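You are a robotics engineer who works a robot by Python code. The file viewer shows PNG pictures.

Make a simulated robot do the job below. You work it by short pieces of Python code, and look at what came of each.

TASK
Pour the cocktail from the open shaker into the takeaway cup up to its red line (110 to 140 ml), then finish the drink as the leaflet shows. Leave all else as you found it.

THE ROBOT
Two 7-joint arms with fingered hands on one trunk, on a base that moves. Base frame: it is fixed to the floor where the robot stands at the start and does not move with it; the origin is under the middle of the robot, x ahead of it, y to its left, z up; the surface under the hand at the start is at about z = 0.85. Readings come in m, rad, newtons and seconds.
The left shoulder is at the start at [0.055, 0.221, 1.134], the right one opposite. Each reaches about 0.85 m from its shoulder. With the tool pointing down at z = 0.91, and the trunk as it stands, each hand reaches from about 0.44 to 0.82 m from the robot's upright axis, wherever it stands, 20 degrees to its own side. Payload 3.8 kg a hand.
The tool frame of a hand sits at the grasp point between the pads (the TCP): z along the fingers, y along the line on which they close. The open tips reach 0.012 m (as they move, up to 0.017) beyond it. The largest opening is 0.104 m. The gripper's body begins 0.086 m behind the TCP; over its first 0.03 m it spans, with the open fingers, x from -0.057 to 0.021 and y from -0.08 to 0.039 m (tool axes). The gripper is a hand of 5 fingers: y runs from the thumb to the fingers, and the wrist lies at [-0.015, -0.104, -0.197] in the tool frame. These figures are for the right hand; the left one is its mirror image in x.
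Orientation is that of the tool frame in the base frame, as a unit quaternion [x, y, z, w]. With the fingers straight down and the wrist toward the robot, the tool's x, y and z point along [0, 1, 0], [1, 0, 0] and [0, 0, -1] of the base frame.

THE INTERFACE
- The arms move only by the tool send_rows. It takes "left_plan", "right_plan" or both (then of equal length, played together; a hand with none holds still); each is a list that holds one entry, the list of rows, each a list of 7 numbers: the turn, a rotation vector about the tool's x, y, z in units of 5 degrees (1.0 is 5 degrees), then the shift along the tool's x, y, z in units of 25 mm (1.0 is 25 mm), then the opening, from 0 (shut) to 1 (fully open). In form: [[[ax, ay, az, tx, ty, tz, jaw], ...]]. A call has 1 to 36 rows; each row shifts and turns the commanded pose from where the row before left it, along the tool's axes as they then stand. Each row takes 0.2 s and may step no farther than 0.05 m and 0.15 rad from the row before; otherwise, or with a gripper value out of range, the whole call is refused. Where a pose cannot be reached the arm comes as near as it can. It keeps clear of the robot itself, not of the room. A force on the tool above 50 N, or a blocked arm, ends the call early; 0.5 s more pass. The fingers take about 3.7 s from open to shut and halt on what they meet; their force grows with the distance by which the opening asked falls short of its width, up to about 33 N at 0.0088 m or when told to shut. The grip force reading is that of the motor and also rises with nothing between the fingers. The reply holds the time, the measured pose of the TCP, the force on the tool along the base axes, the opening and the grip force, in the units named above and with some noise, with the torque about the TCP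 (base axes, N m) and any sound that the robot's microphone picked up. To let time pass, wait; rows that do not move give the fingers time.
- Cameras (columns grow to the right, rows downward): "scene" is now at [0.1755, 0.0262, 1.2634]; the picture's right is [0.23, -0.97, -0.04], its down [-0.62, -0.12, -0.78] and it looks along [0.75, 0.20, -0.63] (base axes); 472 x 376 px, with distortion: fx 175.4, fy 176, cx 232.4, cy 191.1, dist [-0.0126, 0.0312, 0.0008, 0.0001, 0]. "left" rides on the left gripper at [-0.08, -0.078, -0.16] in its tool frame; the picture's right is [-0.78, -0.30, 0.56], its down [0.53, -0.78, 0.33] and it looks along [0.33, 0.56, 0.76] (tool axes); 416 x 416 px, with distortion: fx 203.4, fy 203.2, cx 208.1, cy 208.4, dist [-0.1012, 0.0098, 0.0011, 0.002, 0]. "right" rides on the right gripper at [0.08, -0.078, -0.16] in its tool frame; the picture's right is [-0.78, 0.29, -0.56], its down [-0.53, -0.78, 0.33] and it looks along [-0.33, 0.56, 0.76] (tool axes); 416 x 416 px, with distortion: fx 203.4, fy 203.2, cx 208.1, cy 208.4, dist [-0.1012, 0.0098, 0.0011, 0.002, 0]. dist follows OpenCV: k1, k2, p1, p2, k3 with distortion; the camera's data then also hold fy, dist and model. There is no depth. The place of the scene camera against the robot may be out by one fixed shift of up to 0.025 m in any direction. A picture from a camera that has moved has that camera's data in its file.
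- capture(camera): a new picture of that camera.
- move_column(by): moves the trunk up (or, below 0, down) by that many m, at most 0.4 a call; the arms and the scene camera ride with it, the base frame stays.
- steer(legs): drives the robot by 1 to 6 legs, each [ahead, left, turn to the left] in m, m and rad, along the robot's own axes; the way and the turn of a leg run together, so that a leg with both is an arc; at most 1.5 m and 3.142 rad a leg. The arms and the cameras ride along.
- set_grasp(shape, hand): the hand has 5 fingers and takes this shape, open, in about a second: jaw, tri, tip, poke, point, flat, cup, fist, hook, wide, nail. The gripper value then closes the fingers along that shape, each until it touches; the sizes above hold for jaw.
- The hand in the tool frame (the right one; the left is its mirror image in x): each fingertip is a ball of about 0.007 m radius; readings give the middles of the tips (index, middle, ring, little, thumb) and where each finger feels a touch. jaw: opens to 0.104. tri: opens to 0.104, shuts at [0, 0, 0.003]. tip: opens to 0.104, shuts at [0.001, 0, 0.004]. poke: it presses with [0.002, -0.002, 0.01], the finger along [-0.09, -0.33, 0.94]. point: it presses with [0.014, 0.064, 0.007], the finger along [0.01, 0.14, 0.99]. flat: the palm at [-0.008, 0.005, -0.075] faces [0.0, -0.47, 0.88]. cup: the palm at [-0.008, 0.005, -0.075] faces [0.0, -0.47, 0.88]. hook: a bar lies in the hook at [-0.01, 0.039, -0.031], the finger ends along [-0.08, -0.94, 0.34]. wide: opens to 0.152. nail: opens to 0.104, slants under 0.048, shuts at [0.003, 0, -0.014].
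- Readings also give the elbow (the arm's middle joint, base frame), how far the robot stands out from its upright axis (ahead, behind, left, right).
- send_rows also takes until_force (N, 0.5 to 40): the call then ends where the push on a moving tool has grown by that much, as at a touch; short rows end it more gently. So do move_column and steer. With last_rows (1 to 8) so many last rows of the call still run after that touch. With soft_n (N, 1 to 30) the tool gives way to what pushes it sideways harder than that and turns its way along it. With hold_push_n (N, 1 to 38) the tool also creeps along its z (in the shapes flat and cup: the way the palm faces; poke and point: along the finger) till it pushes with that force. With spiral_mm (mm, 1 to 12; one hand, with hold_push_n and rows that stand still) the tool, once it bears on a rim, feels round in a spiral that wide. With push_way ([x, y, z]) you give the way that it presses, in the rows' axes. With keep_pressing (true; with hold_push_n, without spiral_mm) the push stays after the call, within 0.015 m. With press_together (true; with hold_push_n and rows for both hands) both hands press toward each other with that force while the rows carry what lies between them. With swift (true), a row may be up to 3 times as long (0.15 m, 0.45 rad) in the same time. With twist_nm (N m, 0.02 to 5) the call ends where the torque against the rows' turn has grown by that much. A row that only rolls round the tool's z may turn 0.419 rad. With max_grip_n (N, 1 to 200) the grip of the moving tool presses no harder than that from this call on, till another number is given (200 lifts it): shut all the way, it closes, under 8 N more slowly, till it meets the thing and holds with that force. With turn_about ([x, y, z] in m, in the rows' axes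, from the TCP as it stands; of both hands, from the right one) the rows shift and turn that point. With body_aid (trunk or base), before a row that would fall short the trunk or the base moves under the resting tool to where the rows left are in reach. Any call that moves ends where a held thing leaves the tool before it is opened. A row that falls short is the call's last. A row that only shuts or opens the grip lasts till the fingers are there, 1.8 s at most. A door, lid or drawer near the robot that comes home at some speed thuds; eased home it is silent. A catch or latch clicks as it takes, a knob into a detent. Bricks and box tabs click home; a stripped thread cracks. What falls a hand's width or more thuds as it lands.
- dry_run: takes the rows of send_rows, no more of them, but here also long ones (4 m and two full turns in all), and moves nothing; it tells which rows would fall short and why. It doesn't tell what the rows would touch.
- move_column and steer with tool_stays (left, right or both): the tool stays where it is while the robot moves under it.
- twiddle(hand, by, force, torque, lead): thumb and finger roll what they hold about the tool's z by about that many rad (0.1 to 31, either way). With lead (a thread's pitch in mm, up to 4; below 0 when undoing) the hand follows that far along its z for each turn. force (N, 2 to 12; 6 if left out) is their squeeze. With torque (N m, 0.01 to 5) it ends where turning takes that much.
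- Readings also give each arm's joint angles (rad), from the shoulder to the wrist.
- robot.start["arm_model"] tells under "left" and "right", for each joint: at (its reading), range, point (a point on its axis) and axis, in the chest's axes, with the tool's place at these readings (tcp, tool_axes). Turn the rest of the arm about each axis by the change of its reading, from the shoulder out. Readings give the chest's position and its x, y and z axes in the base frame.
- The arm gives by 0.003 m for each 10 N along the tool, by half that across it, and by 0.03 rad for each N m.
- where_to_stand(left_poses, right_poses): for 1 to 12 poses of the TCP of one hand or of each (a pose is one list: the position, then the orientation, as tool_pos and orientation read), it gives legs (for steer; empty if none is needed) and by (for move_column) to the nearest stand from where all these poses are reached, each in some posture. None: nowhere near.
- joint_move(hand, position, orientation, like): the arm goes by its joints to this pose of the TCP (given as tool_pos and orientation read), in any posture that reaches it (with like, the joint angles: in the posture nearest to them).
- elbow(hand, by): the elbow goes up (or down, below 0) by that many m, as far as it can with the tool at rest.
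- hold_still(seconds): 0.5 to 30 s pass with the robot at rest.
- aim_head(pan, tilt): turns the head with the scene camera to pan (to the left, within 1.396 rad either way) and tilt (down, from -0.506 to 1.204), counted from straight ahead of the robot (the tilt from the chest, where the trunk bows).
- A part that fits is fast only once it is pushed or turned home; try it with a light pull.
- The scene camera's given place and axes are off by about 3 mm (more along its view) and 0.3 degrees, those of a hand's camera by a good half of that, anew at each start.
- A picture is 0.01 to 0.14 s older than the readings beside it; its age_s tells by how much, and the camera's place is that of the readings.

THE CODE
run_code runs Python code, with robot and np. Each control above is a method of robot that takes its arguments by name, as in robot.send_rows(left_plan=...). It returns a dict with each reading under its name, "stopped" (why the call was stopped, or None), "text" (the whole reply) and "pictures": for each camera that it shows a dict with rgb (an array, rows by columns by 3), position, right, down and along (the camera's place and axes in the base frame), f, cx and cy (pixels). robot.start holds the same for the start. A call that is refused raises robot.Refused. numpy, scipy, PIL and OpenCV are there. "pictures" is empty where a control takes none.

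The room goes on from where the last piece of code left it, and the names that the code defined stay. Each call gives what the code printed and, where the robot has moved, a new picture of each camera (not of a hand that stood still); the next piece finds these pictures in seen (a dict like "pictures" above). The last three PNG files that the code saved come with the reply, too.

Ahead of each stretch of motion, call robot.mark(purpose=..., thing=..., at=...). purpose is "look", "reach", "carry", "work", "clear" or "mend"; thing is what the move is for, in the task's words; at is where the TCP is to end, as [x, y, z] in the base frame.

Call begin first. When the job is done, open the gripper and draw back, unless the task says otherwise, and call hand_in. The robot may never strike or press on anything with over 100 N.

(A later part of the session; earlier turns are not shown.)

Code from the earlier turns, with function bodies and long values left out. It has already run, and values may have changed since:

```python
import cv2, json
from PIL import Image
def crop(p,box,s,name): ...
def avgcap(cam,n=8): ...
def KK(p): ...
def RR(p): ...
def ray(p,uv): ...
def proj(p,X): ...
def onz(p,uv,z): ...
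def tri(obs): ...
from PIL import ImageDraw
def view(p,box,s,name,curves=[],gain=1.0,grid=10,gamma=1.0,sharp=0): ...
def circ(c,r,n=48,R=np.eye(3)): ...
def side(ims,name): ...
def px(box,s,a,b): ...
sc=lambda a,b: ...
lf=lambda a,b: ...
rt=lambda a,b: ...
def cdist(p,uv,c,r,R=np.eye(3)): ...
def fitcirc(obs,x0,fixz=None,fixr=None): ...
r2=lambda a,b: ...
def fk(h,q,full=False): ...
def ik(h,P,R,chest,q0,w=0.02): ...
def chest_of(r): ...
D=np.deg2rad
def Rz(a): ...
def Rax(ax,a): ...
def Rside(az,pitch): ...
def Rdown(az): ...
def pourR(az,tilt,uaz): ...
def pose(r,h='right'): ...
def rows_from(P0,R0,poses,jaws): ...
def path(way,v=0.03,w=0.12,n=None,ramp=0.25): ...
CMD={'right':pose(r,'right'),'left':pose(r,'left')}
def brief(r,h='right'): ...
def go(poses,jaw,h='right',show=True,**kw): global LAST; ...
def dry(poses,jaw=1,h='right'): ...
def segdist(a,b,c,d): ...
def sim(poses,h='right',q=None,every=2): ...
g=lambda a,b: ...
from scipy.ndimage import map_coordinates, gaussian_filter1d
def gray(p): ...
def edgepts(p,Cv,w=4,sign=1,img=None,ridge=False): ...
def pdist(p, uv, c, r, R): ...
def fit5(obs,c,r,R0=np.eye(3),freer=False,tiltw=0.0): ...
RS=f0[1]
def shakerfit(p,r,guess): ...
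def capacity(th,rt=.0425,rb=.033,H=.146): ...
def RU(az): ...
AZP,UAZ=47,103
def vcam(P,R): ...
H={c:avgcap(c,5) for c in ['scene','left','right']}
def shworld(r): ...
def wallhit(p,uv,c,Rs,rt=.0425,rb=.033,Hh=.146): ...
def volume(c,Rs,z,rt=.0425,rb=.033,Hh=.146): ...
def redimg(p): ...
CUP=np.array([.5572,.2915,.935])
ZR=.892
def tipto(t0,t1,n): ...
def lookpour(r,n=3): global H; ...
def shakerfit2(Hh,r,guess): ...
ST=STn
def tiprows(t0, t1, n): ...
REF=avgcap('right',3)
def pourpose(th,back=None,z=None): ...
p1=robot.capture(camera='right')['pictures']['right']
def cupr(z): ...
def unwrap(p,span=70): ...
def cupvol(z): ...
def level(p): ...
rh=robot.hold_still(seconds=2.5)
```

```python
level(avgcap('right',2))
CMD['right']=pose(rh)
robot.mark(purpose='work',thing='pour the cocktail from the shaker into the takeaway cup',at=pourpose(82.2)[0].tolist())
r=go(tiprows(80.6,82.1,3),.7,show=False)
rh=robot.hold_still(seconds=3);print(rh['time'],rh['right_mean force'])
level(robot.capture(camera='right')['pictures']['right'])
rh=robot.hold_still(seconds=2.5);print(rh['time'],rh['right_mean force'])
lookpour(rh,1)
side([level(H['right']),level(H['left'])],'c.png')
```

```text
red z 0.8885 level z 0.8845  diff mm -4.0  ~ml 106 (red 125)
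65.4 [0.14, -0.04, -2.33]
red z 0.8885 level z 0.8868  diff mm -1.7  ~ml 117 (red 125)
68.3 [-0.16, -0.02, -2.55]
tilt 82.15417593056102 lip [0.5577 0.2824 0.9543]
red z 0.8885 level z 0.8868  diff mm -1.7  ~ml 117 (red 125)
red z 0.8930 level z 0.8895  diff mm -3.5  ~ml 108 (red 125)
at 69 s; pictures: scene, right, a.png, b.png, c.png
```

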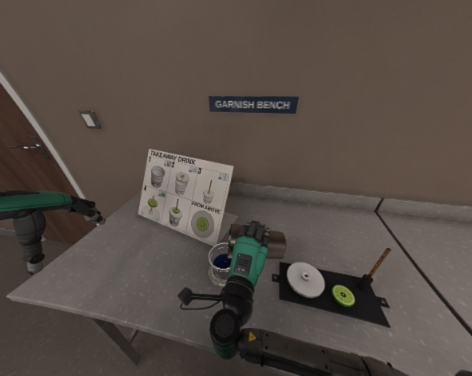

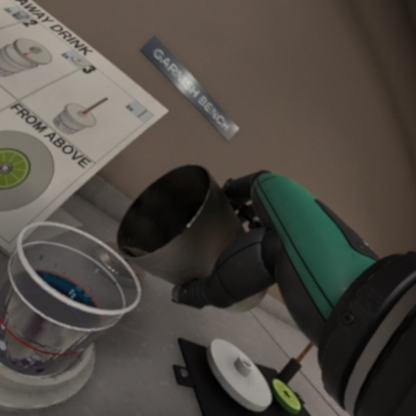

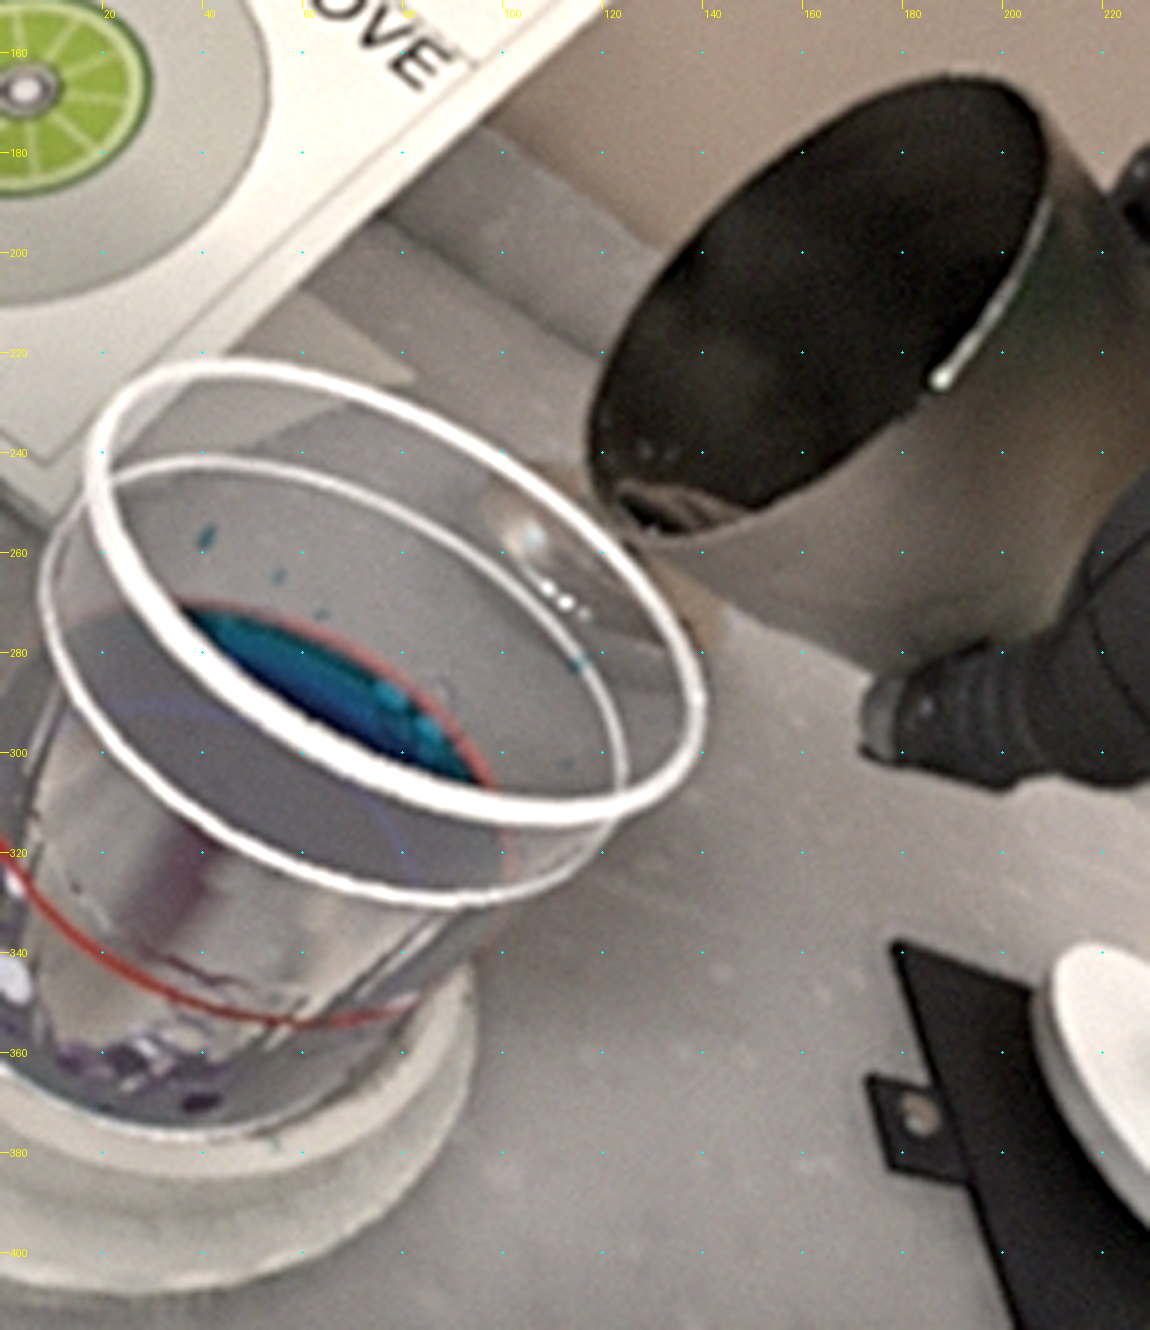

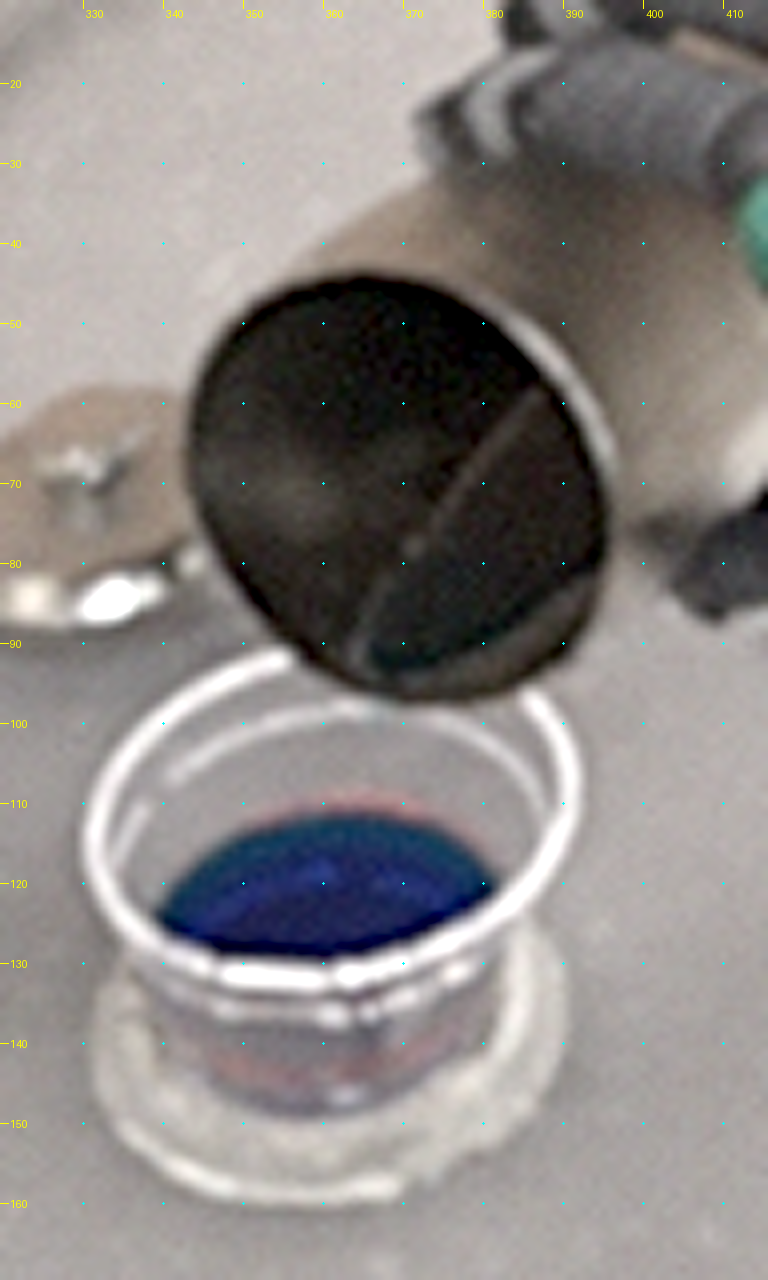

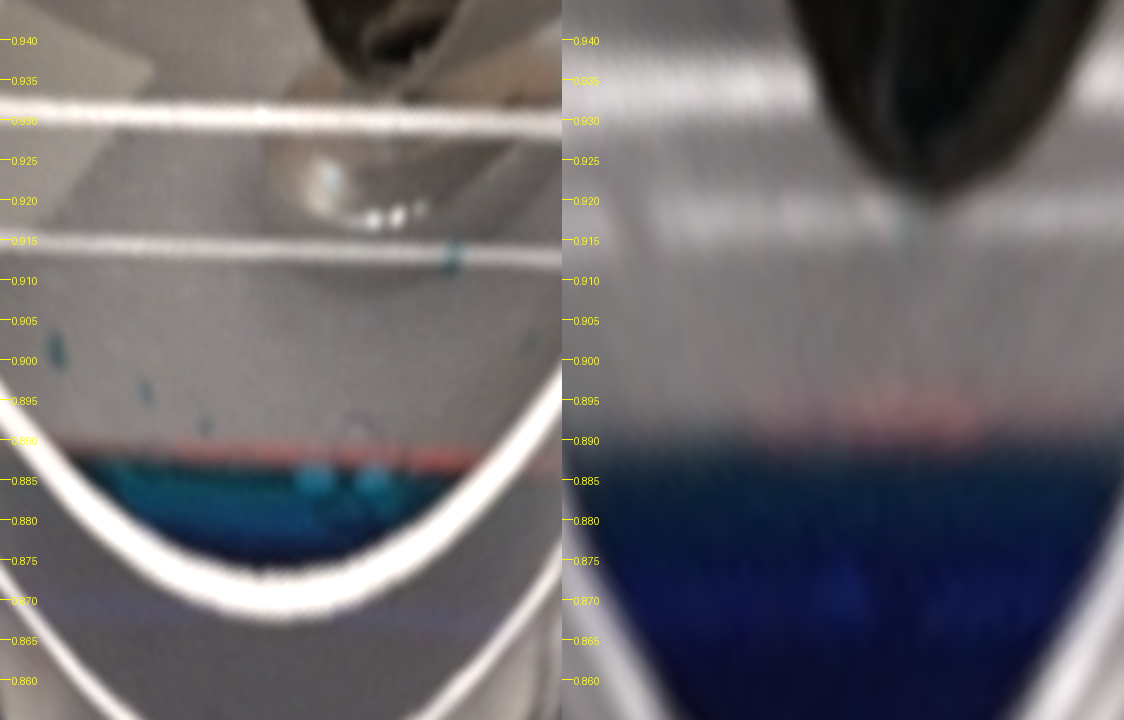

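```python
rh=robot.hold_still(seconds=6);print(rh['time'],rh['right_mean force'],'poured g',(3.68+rh['right_mean force'][2])/9.81*1e3)
LAST=rh;CMD['right']=pose(rh)
H={c:avgcap(c,3) for c in ['left','right']}
side([level(H['right']),level(H['left'])],'c.png')
STn,a1,a2=shakerfit2(H,rh,ST);print(STn[0],STn[1][:,2],ST[0],ST[1][:,2])
```

```text
75.2 [0.04, -0.01, -2.5] poured g 120.28542303771663
red z 0.8880 level z 0.8865  diff mm -1.5  ~ml 118 (red 125)
red z 0.8920 level z 0.8888  diff mm -3.2  ~ml 110 (red 125)
[ 0.0597 -0.0032 -0.0261] [ 0.9262 -0.0034 -0.377 ] [ 0.0603 -0.001  -0.0274] [ 0.9245 -0.0102 -0.381 ]
at 75 s; pictures: scene, c.png
```

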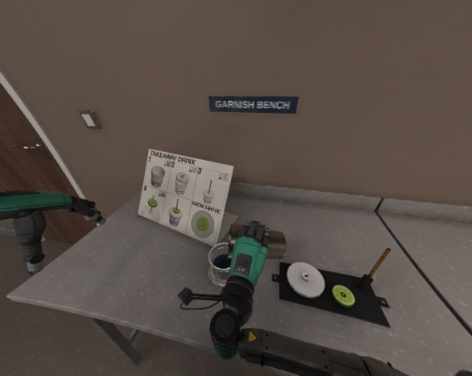

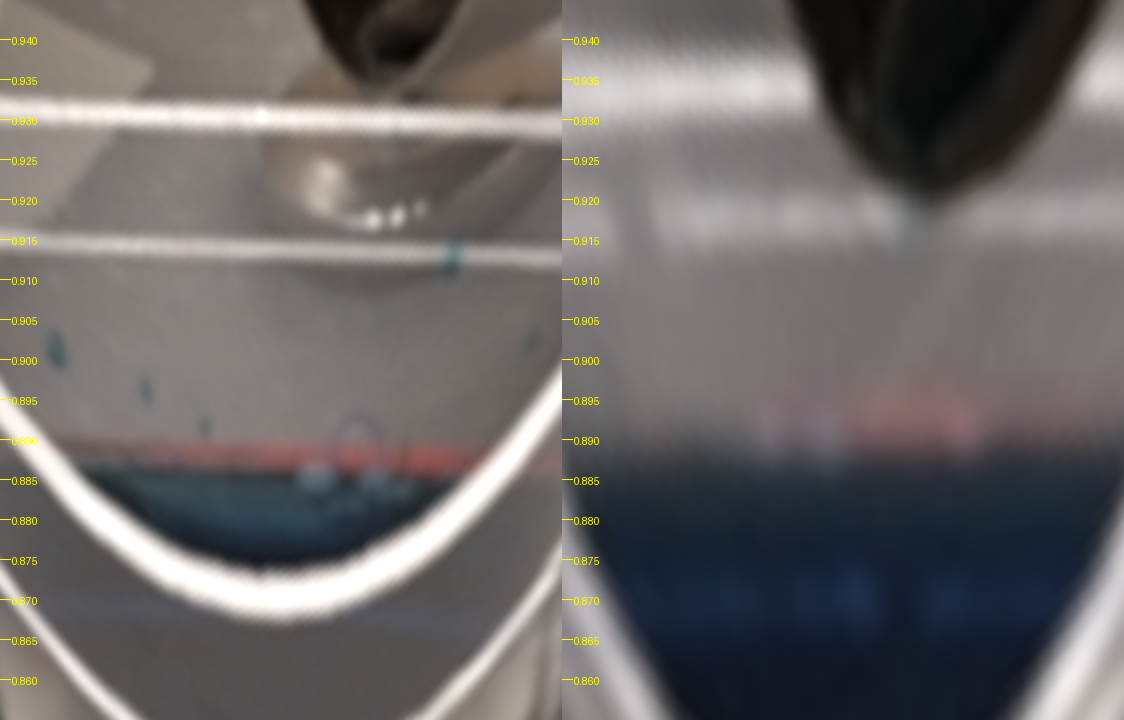

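```python
robot.mark(purpose='work',thing='pour the cocktail from the shaker into the takeaway cup',at=pourpose(82.9)[0].tolist())
r=go(tiprows(82.15,82.85,2),.7,show=False)
rh=robot.hold_still(seconds=3);print(rh['time'],rh['right_mean force'])
lookpour(rh,1)
side([level(H['right']),level(H['left'])],'c.png')
```

```text
79.0 [0.12, -0.16, -2.24]
tilt 83.05237230190129 lip [0.5559 0.2833 0.9523]
red z 0.8963 level z 0.8905  diff mm -5.7  ~ml 98 (red 125)
red z 0.8998 level z 0.8920  diff mm -7.7  ~ml 89 (red 125)
at 80 s; pictures: scene, a.png, b.png, c.png
```

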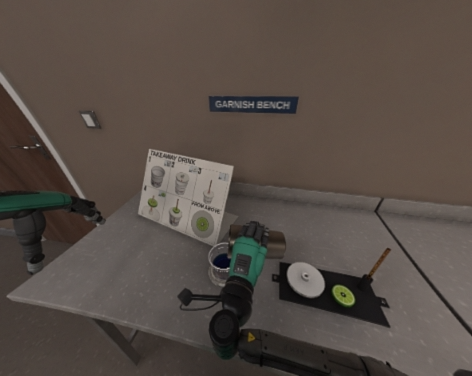

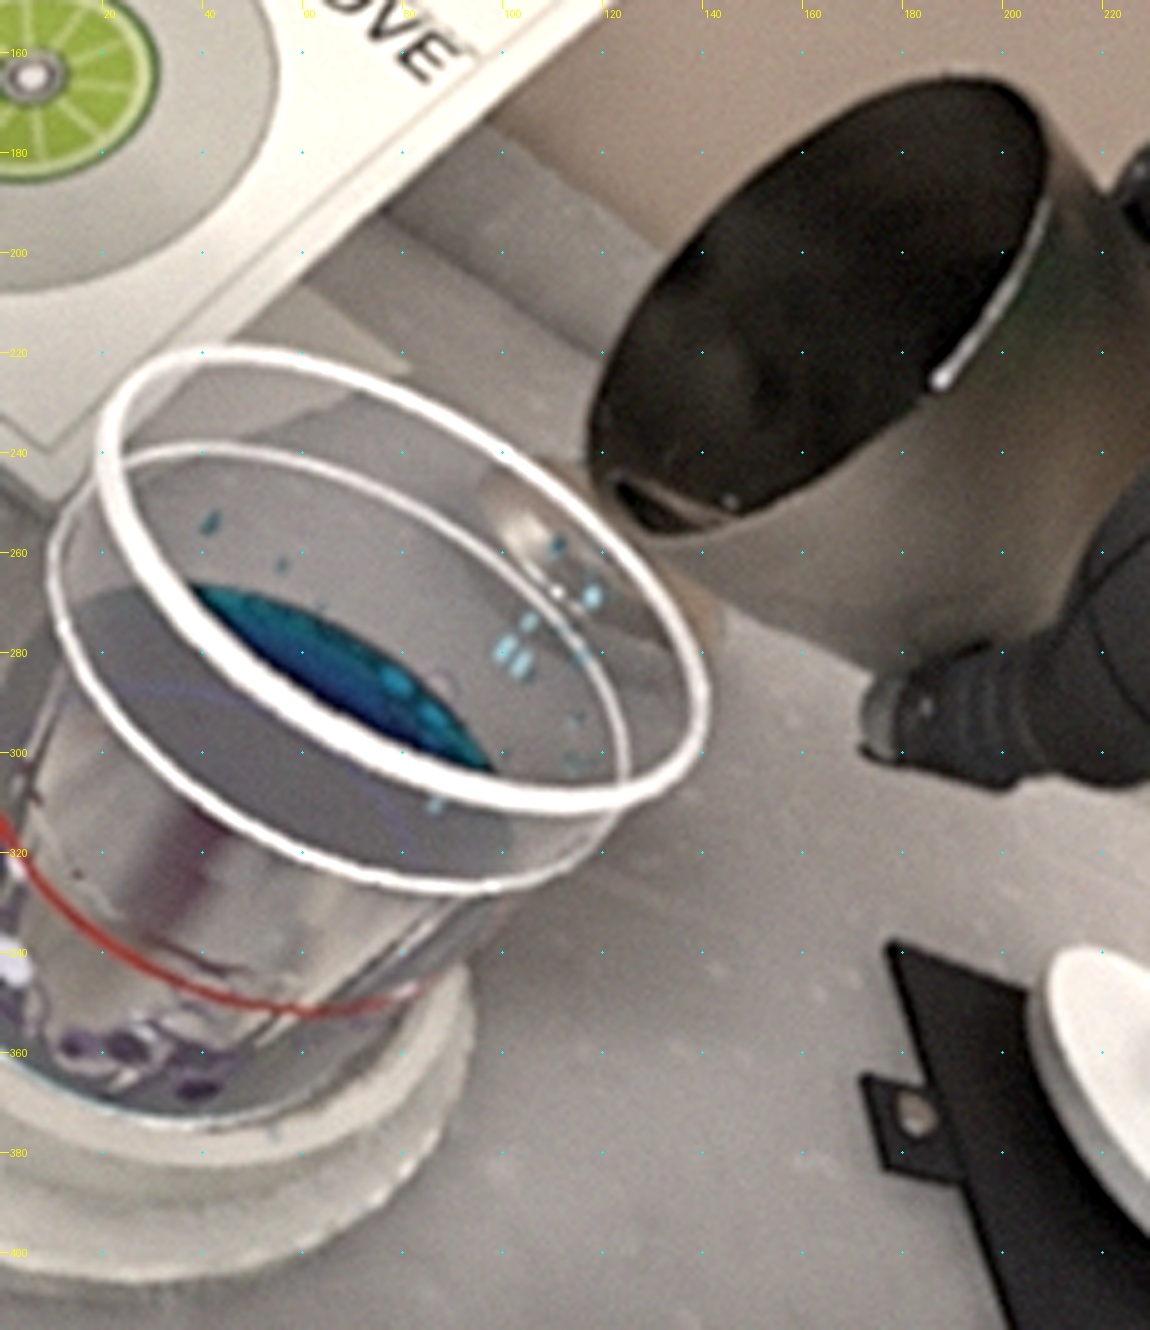

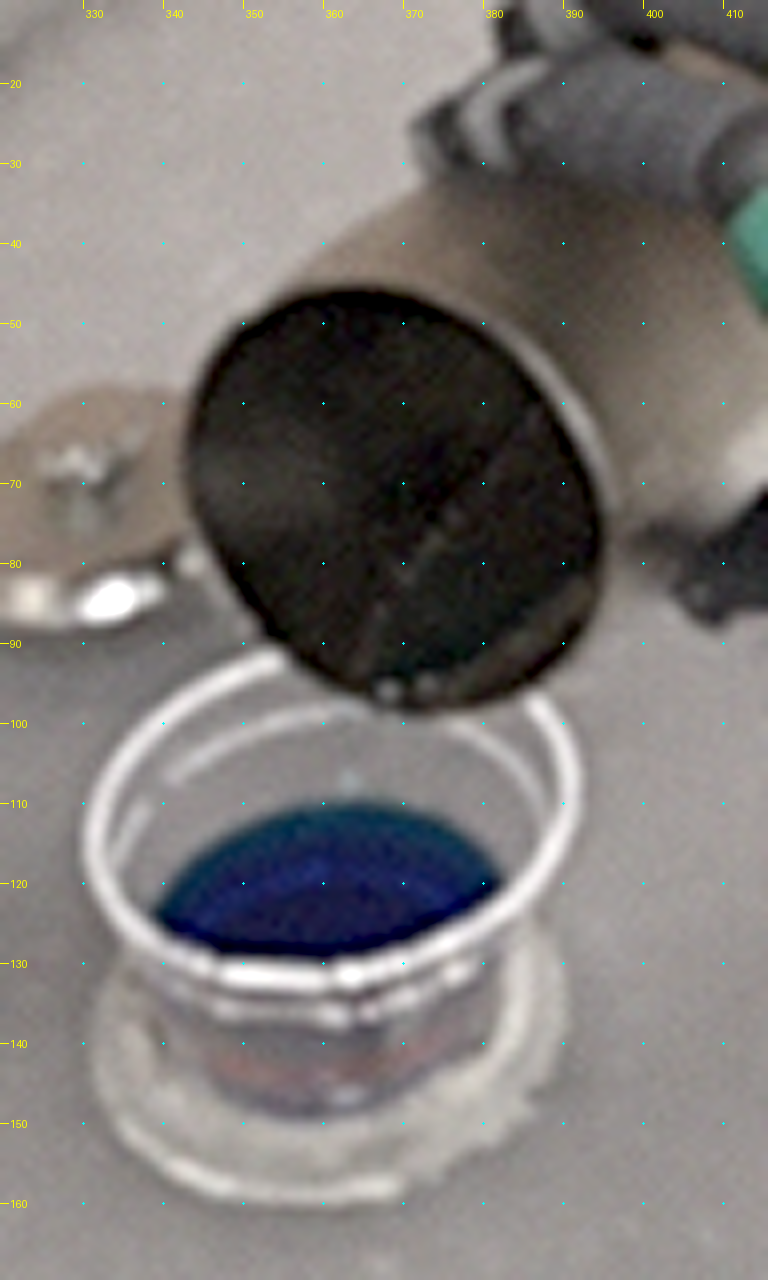

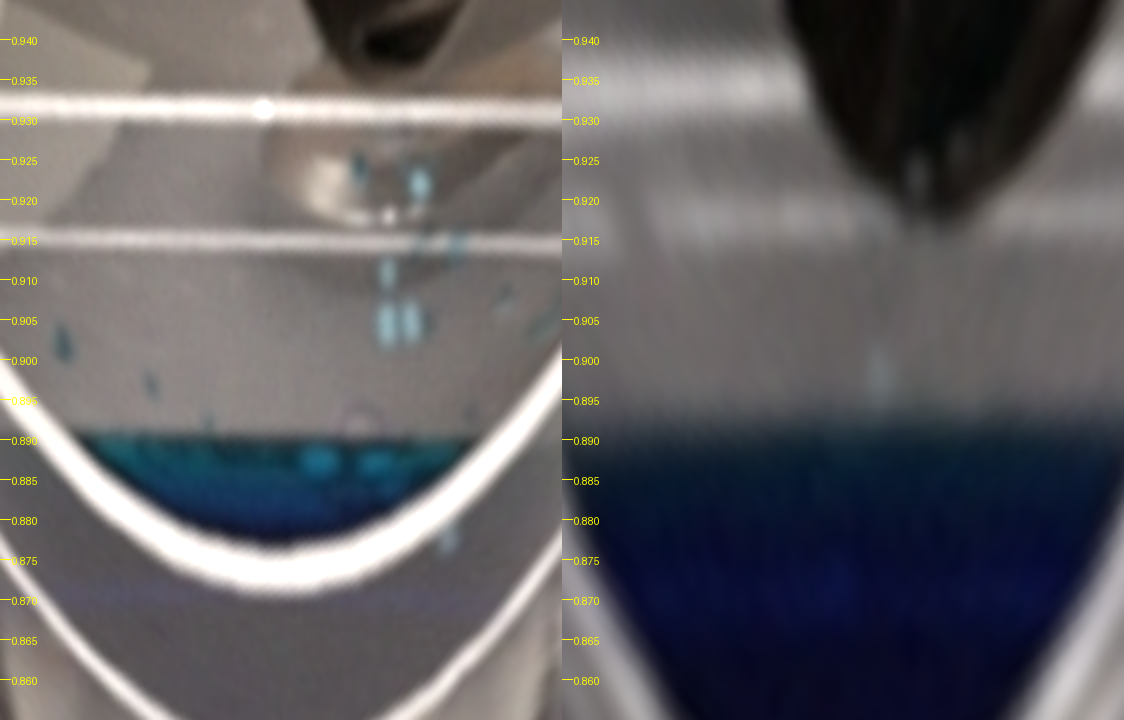

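```python
CMD['right']=pose(rh)
robot.mark(purpose='work',thing='pour the cocktail from the shaker into the takeaway cup',at=pourpose(55)[0].tolist())
r=go(tiprows(83.05,55,9),.7,show=False)
rh=robot.hold_still(seconds=5);print(rh['time'],rh['right_mean force'],'poured g',(3.68+rh['right_mean force'][2])/9.81*1e3)
lookpour(rh,3)
side([level(H['right']),level(H['left'])],'c.png')
```

```text
87.2 [0.02, -0.01, -2.31] poured g 139.6534148827727
tilt 55.20495093356801 lip [0.5599 0.2758 0.9766]
red z 0.8998 level z 0.8908  diff mm -9.0  ~ml 84 (red 125)
red z 0.8970 level z 0.8910  diff mm -6.0  ~ml 97 (red 125)
at 87 s; pictures: scene, right, a.png, b.png, c.png
```

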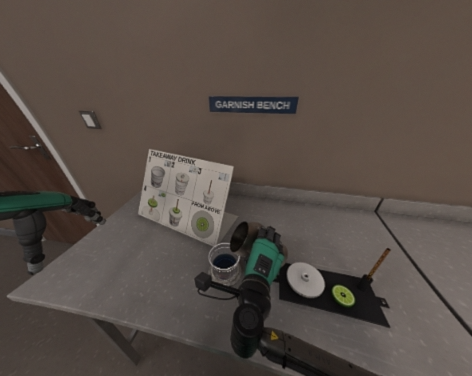

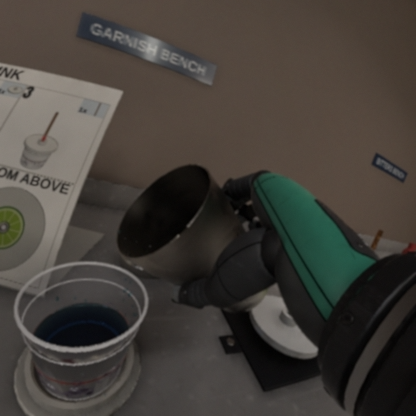

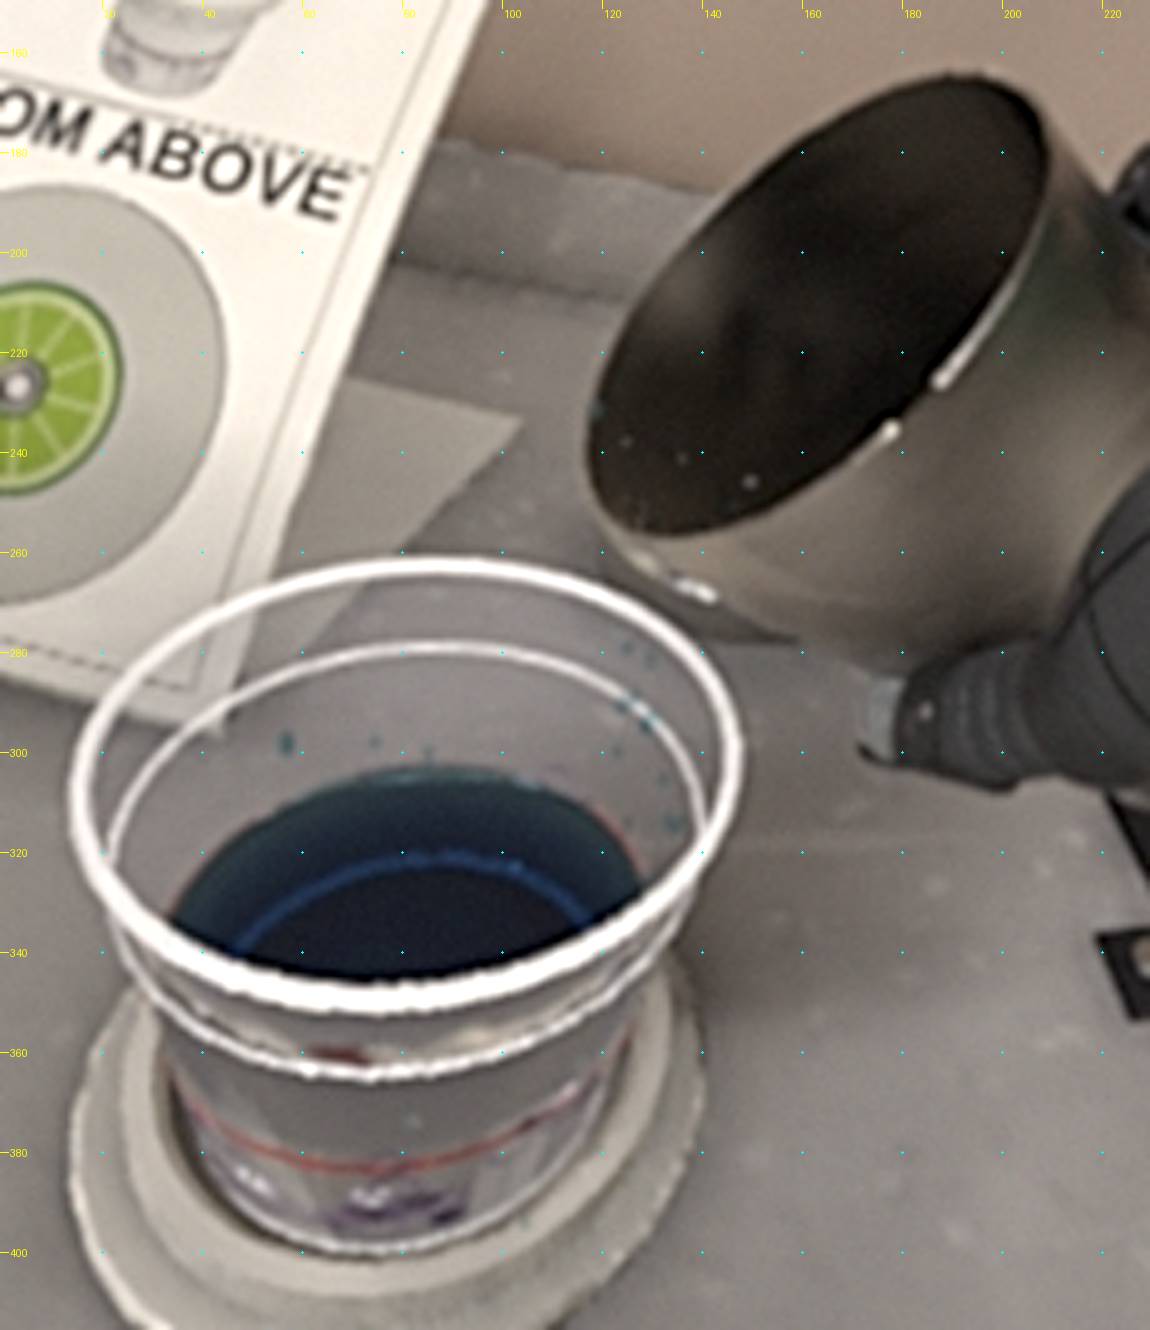

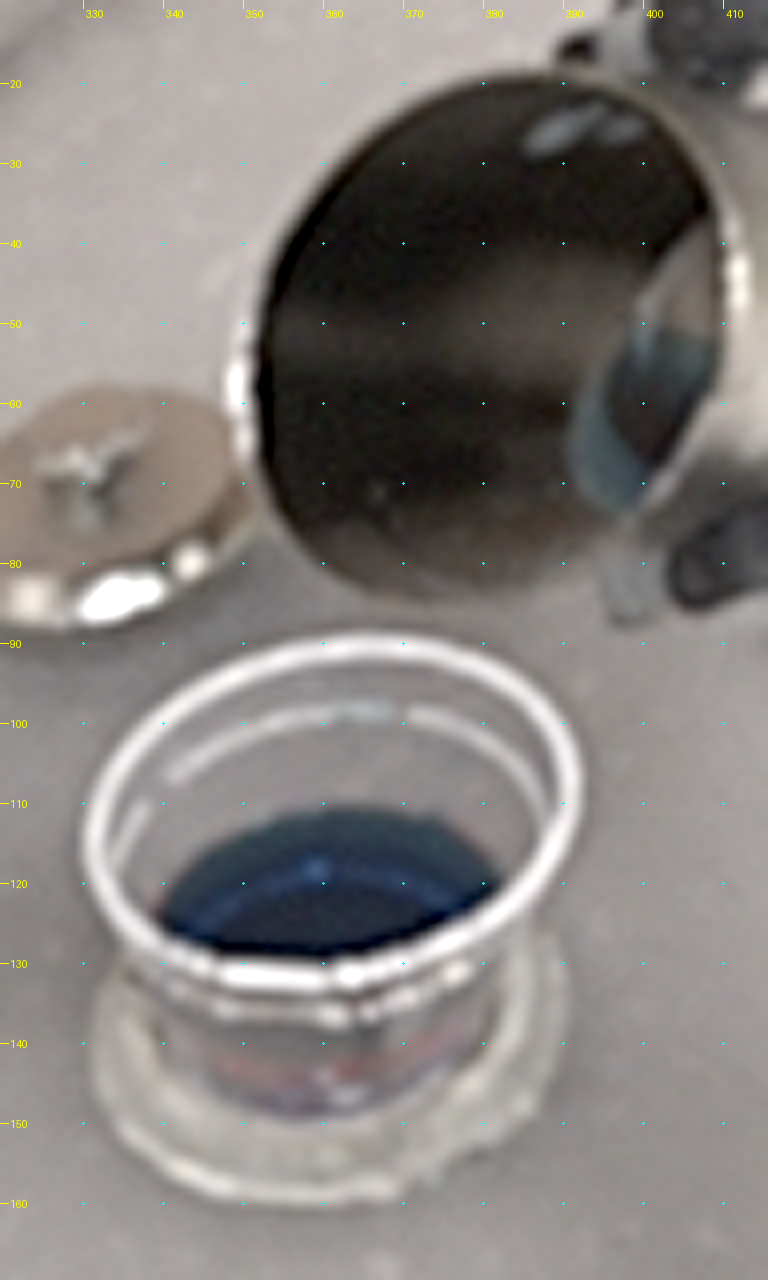

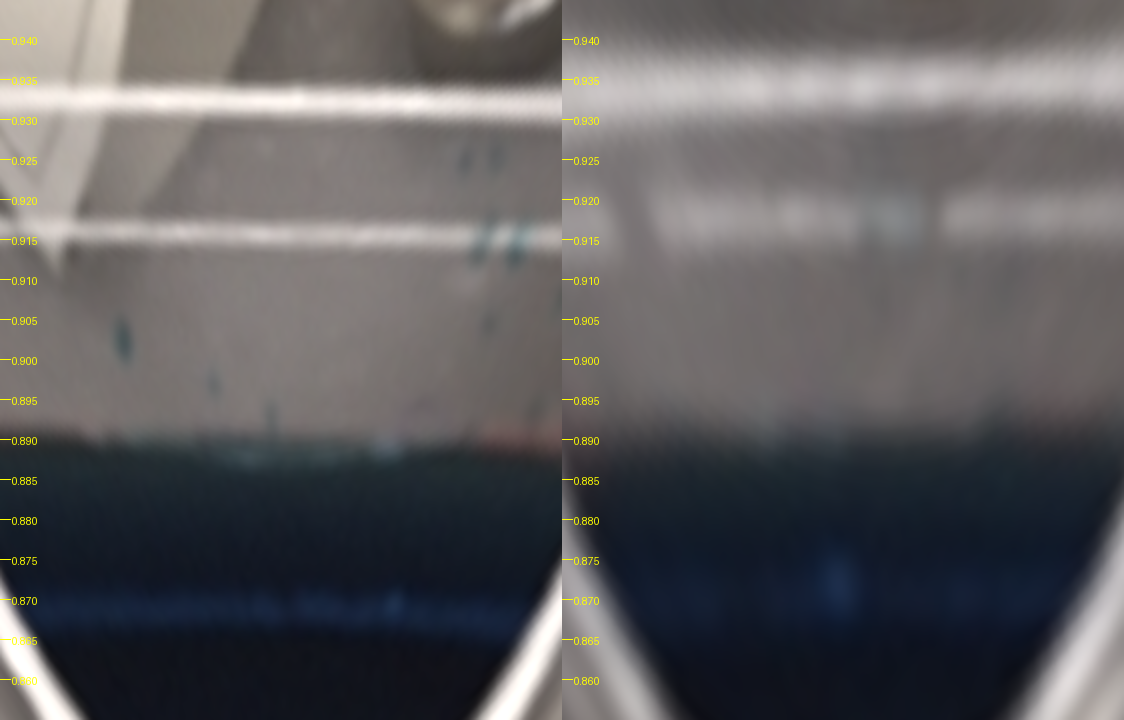

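```python
LAST=rh;CMD['right']=pose(rh)
STn,a1,a2=shakerfit2(H,rh,ST);print(STn[0],STn[1][:,2],ST[0],ST[1][:,2])
RB=RU(13);TOP=np.array([.829,-.005,1.007])
PB=TOP-RB@ST[0];print(PB)
pl=path([CMD['right'],pourpose(30),(np.array([.70,.105,1.022]),RU(32)),(PB+[-.012,.008,.035],RU(15)),(PB+[0,0,.012],RB)],v=.025,w=.1)
print(len(pl));dry(pl+[(PB,RB)],.7)
for P,R in pl:
    bot=circ(P+R@(ST[0]-ST[1][:,2]*.148),.043,24,R@ST[1]);print(bot.mean(0).round(3),bot[:,2].min().round(3),np.rad2deg(np.arccos(min(1,(R@ST[1])[2,2]))).round(1),end=' | ')
robot.mark(purpose='carry',thing='shaker',at=PB.tolist())
r=go(pl,.7)
G4=avgcap('right',4);STb,res=shakerfit(G4,r,ST);P,R=pose(r);print(STb[0],STb[1][:,2],res,'world',P+R@STb[0],R@STb[1][:,2])
```

```text
[ 0.059  -0.0017 -0.0268] [ 0.9258 -0.0057 -0.3779] [ 0.0603 -0.001  -0.0274] [ 0.9245 -0.0102 -0.381 ]
[ 0.8313 -0.0048  0.9408]
25
every row is in reach
right fingertips at the last pose, as now bent (base frame): [[0.848, -0.052, 0.943], [0.842, -0.052, 0.928], [0.832, -0.052, 0.914], [0.814, -0.056, 0.905], [0.826, 0.039, 0.941]]
[0.594 0.134 0.927] 0.892 54.8 | [0.594 0.135 0.927] 0.892 53.4 | [0.594 0.137 0.926] 0.893 51.2 | [0.593 0.14  0.925] 0.893 48.2 | [0.592 0.143 0.924] 0.895 44.2 | [0.591 0.147 0.924] 0.897 39.3 | [0.59  0.153 0.923] 0.9 33.8 | [0.588 0.158 0.923] 0.903 28.1 | [0.595 0.158 0.925] 0.909 22.3 | [0.61  0.152 0.928] 0.916 16.7 | [0.631 0.142 0.932] 0.924 11.4 | [0.654 0.13  0.936] 0.931 6.7 | [0.677 0.117 0.939] 0.937 2.8 | [0.698 0.104 0.94 ] 0.94 0.0 | [0.716 0.091 0.939] 0.938 1.6 | [0.736 0.075 0.935] 0.934 2.3 | [0.755 0.058 0.93 ] 0.928 2.2 | [0.774 0.041 0.922] 0.921 1.6 | [0.791 0.025 0.913] 0.912 0.9 | [0.805 0.012 0.904] 0.904 0.3 | [0.815 0.004 0.896] 0.896 0.0 | [ 0.822 -0.     0.887] 0.887 0.0 | [ 0.826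 -0.003  0.878] 0.878 0.0 | [ 0.828 -0.005  0.873] 0.873 0.0 | [ 0.829 -0.005  0.871] 0.871 0.0 | t 92.4 stopped None
 pos [ 0.8322 -0.0046  0.9513] err mm [ 0.9  0.2 -1.5] rot err deg [ 0.48 -0.34  0.13]
  right_force: [0.3, -0.2, -2.8]
  right_wrist_torque: [-0.03, 0.01, -0.01]
  right_width: 0.0815
  right_finger_force: 32.8
  right_fingertips: [[0.0065, 0.0489, 0.0036], [-0.0103, 0.0475, 0.0039], [-0.0279, 0.0454, 0.0], [-0.0431, 0.0448, -0.0129], [0.0029, -0.0432, 0.0044]]
  right_touch: [[0.0062, 0.0443, 0.0037], [-0.0115, 0.044, 0.0048], [-0.0274, 0.0423, 0.0011], -, [0.0026, -0.0407, 0.0]]
  right_joint angles: [0.838, 0.253, -0.887, 1.103, -0.51, -1.061, 2.775]
  right_elbow: [0.3445, -0.1133, 1.048]
  right joints allow a turn about the tool's z of: [3.491, -3.84]
  chest position: [0.0864, 0.1561, 1.2414]
[ 0.061  -0.0014 -0.0278] [ 0.9271 -0.0079 -0.3747] 0.10886711850604254 world [ 0.8292 -0.005   1.0183] [ 0.0014 -0.0091  1.    ]
at 92 s; pictures: scene, right
```

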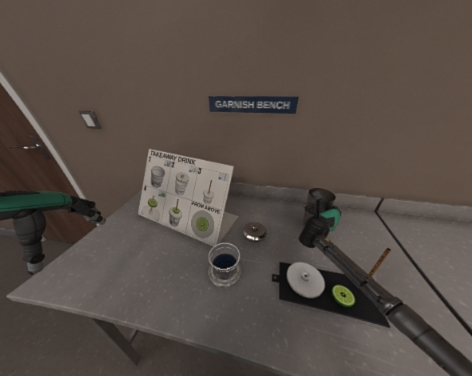

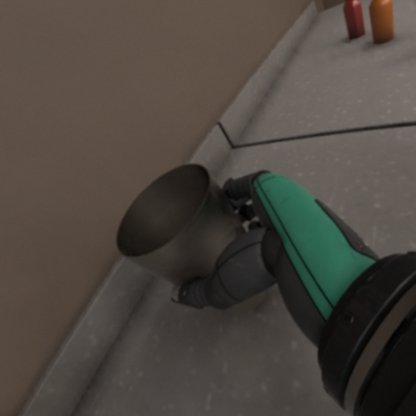

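```python
CMD['right']=pose(LAST);P,R=CMD['right']
robot.mark(purpose='carry',thing='shaker',at=PB.tolist())
r=go([(P+[0,0,-d],R) for d in (.003,.006,.008,.0095,.011,.0125,.014,.015)],.7,until_force=3)
if r['right_force'][2]>-1:
    robot.mark(purpose='clear',thing='shaker',at=r['right_tool_pos'])
    CMD['right']=pose(r)
    r=go([CMD['right']]*2,[.9,1])
    G5=avgcap('right',3);STb,res=shakerfit(G5,r,ST);P,R=pose(r);print(res,'world',P+R@STb[0],R@STb[1][:,2])
```

```text
t 94.7 stopped stopped in row 8 (right hand): the force on the tool changed by as much as was asked; the commanded pose now lies on the row's line, as far along as the tool got
 pos [ 0.8308 -0.004   0.9402] err mm [-1.4  0.6  3.9] rot err deg [-0.28  0.22 -0.03]
  right_force: [-0.2, -0.6, -1.3]
  right_wrist_torque: [-0.02, -0.02, 0.02]
  right_width: 0.0815
  right_finger_force: 32.4
  right_fingertips: [[0.0065, 0.0489, 0.0036], [-0.0103, 0.0475, 0.0039], [-0.0279, 0.0454, 0.0], [-0.0431, 0.0448, -0.0129], [0.0029, -0.0432, 0.0044]]
  right_touch: [[0.0062, 0.0449, 0.0036], [-0.0101, 0.0442, 0.0042], [-0.0271, 0.0423, 0.0007], -, [0.0033, -0.0394, 0.0003]]
  right_joint angles: [0.838, 0.25, -0.915, 1.072, -0.518, -1.051, 2.813]
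  right_elbow: [0.343, -0.1115, 1.049]
  right joints allow a turn about the tool's z of: [3.491, -3.84]
  chest position: [0.0861, 0.1561, 1.2417]
  stopped in row 8 (right hand): the force on the tool changed by as much as was asked; the commanded pose now lies on the row's line, as far along as the tool got
at 95 s; pictures: scene, right
```

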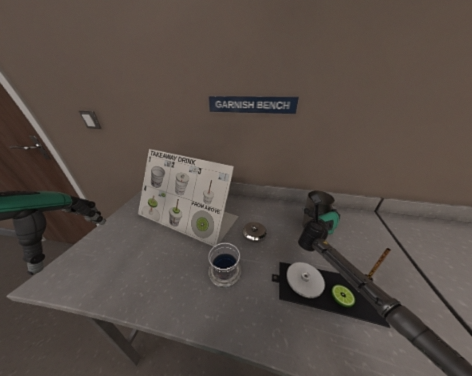

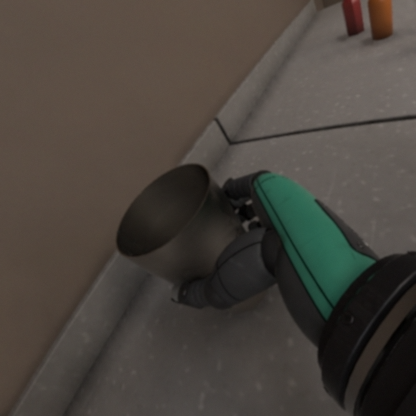

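```python
robot.mark(purpose='clear',thing='shaker',at=r['right_tool_pos'])
CMD['right']=pose(r)
r=go([CMD['right']],[1])
G5=avgcap('right',3);STb,res=shakerfit(G5,r,ST);P,R=pose(r);print(res,'world',P+R@STb[0],R@STb[1][:,2])
LID=np.array([.5718,.0509,.8858])
cvl=[circ(LID,.0525,36),circ(LID+[0,0,-.008],.0525,36),circ(LID+[0,0,.014],.009,12),circ(LID,.009,12)]
view(REF,(185,300,335,416),8,'a.png',gain=1.3,sharp=1,curves=cvl)
view(p1,(175,300,335,416),8,'b.png',gain=1.6,gamma=.7,sharp=.5)
```

```text
t 96.6 stopped None
 pos [ 0.8308 -0.0038  0.9398] err mm [ 0.   0.2 -0.4] rot err deg [ 0.1  -0.08  0.06]
  right_force: [0.3, 0.5, -0.2]
  right_mean force: [-0.16, -0.29, -0.15]
  right_wrist_torque: [0.03, -0.01, 0.0]
  right_width: 0.102
  right_finger_force: 0.1
  right_fingertips: [[0.0063, 0.059, 0.0029], [-0.0109, 0.0596, 0.0044], [-0.0281, 0.0589, 0.0003], [-0.0424, 0.0569, -0.0188], [-0.0003, -0.0606, 0.0019]]
  right_joint angles: [0.838, 0.25, -0.915, 1.07, -0.518, -1.047, 2.817]
  right_elbow: [0.343, -0.1115, 1.049]
  right joints allow a turn about the tool's z of: [3.491, -3.84]
  chest position: [0.0859, 0.1561, 1.2417]
0.11077382504825119 world [ 0.8271 -0.0025  1.007 ] [-0.0048 -0.0001  1.    ]
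at 97 s; pictures: scene, right, a.png, b.png
```

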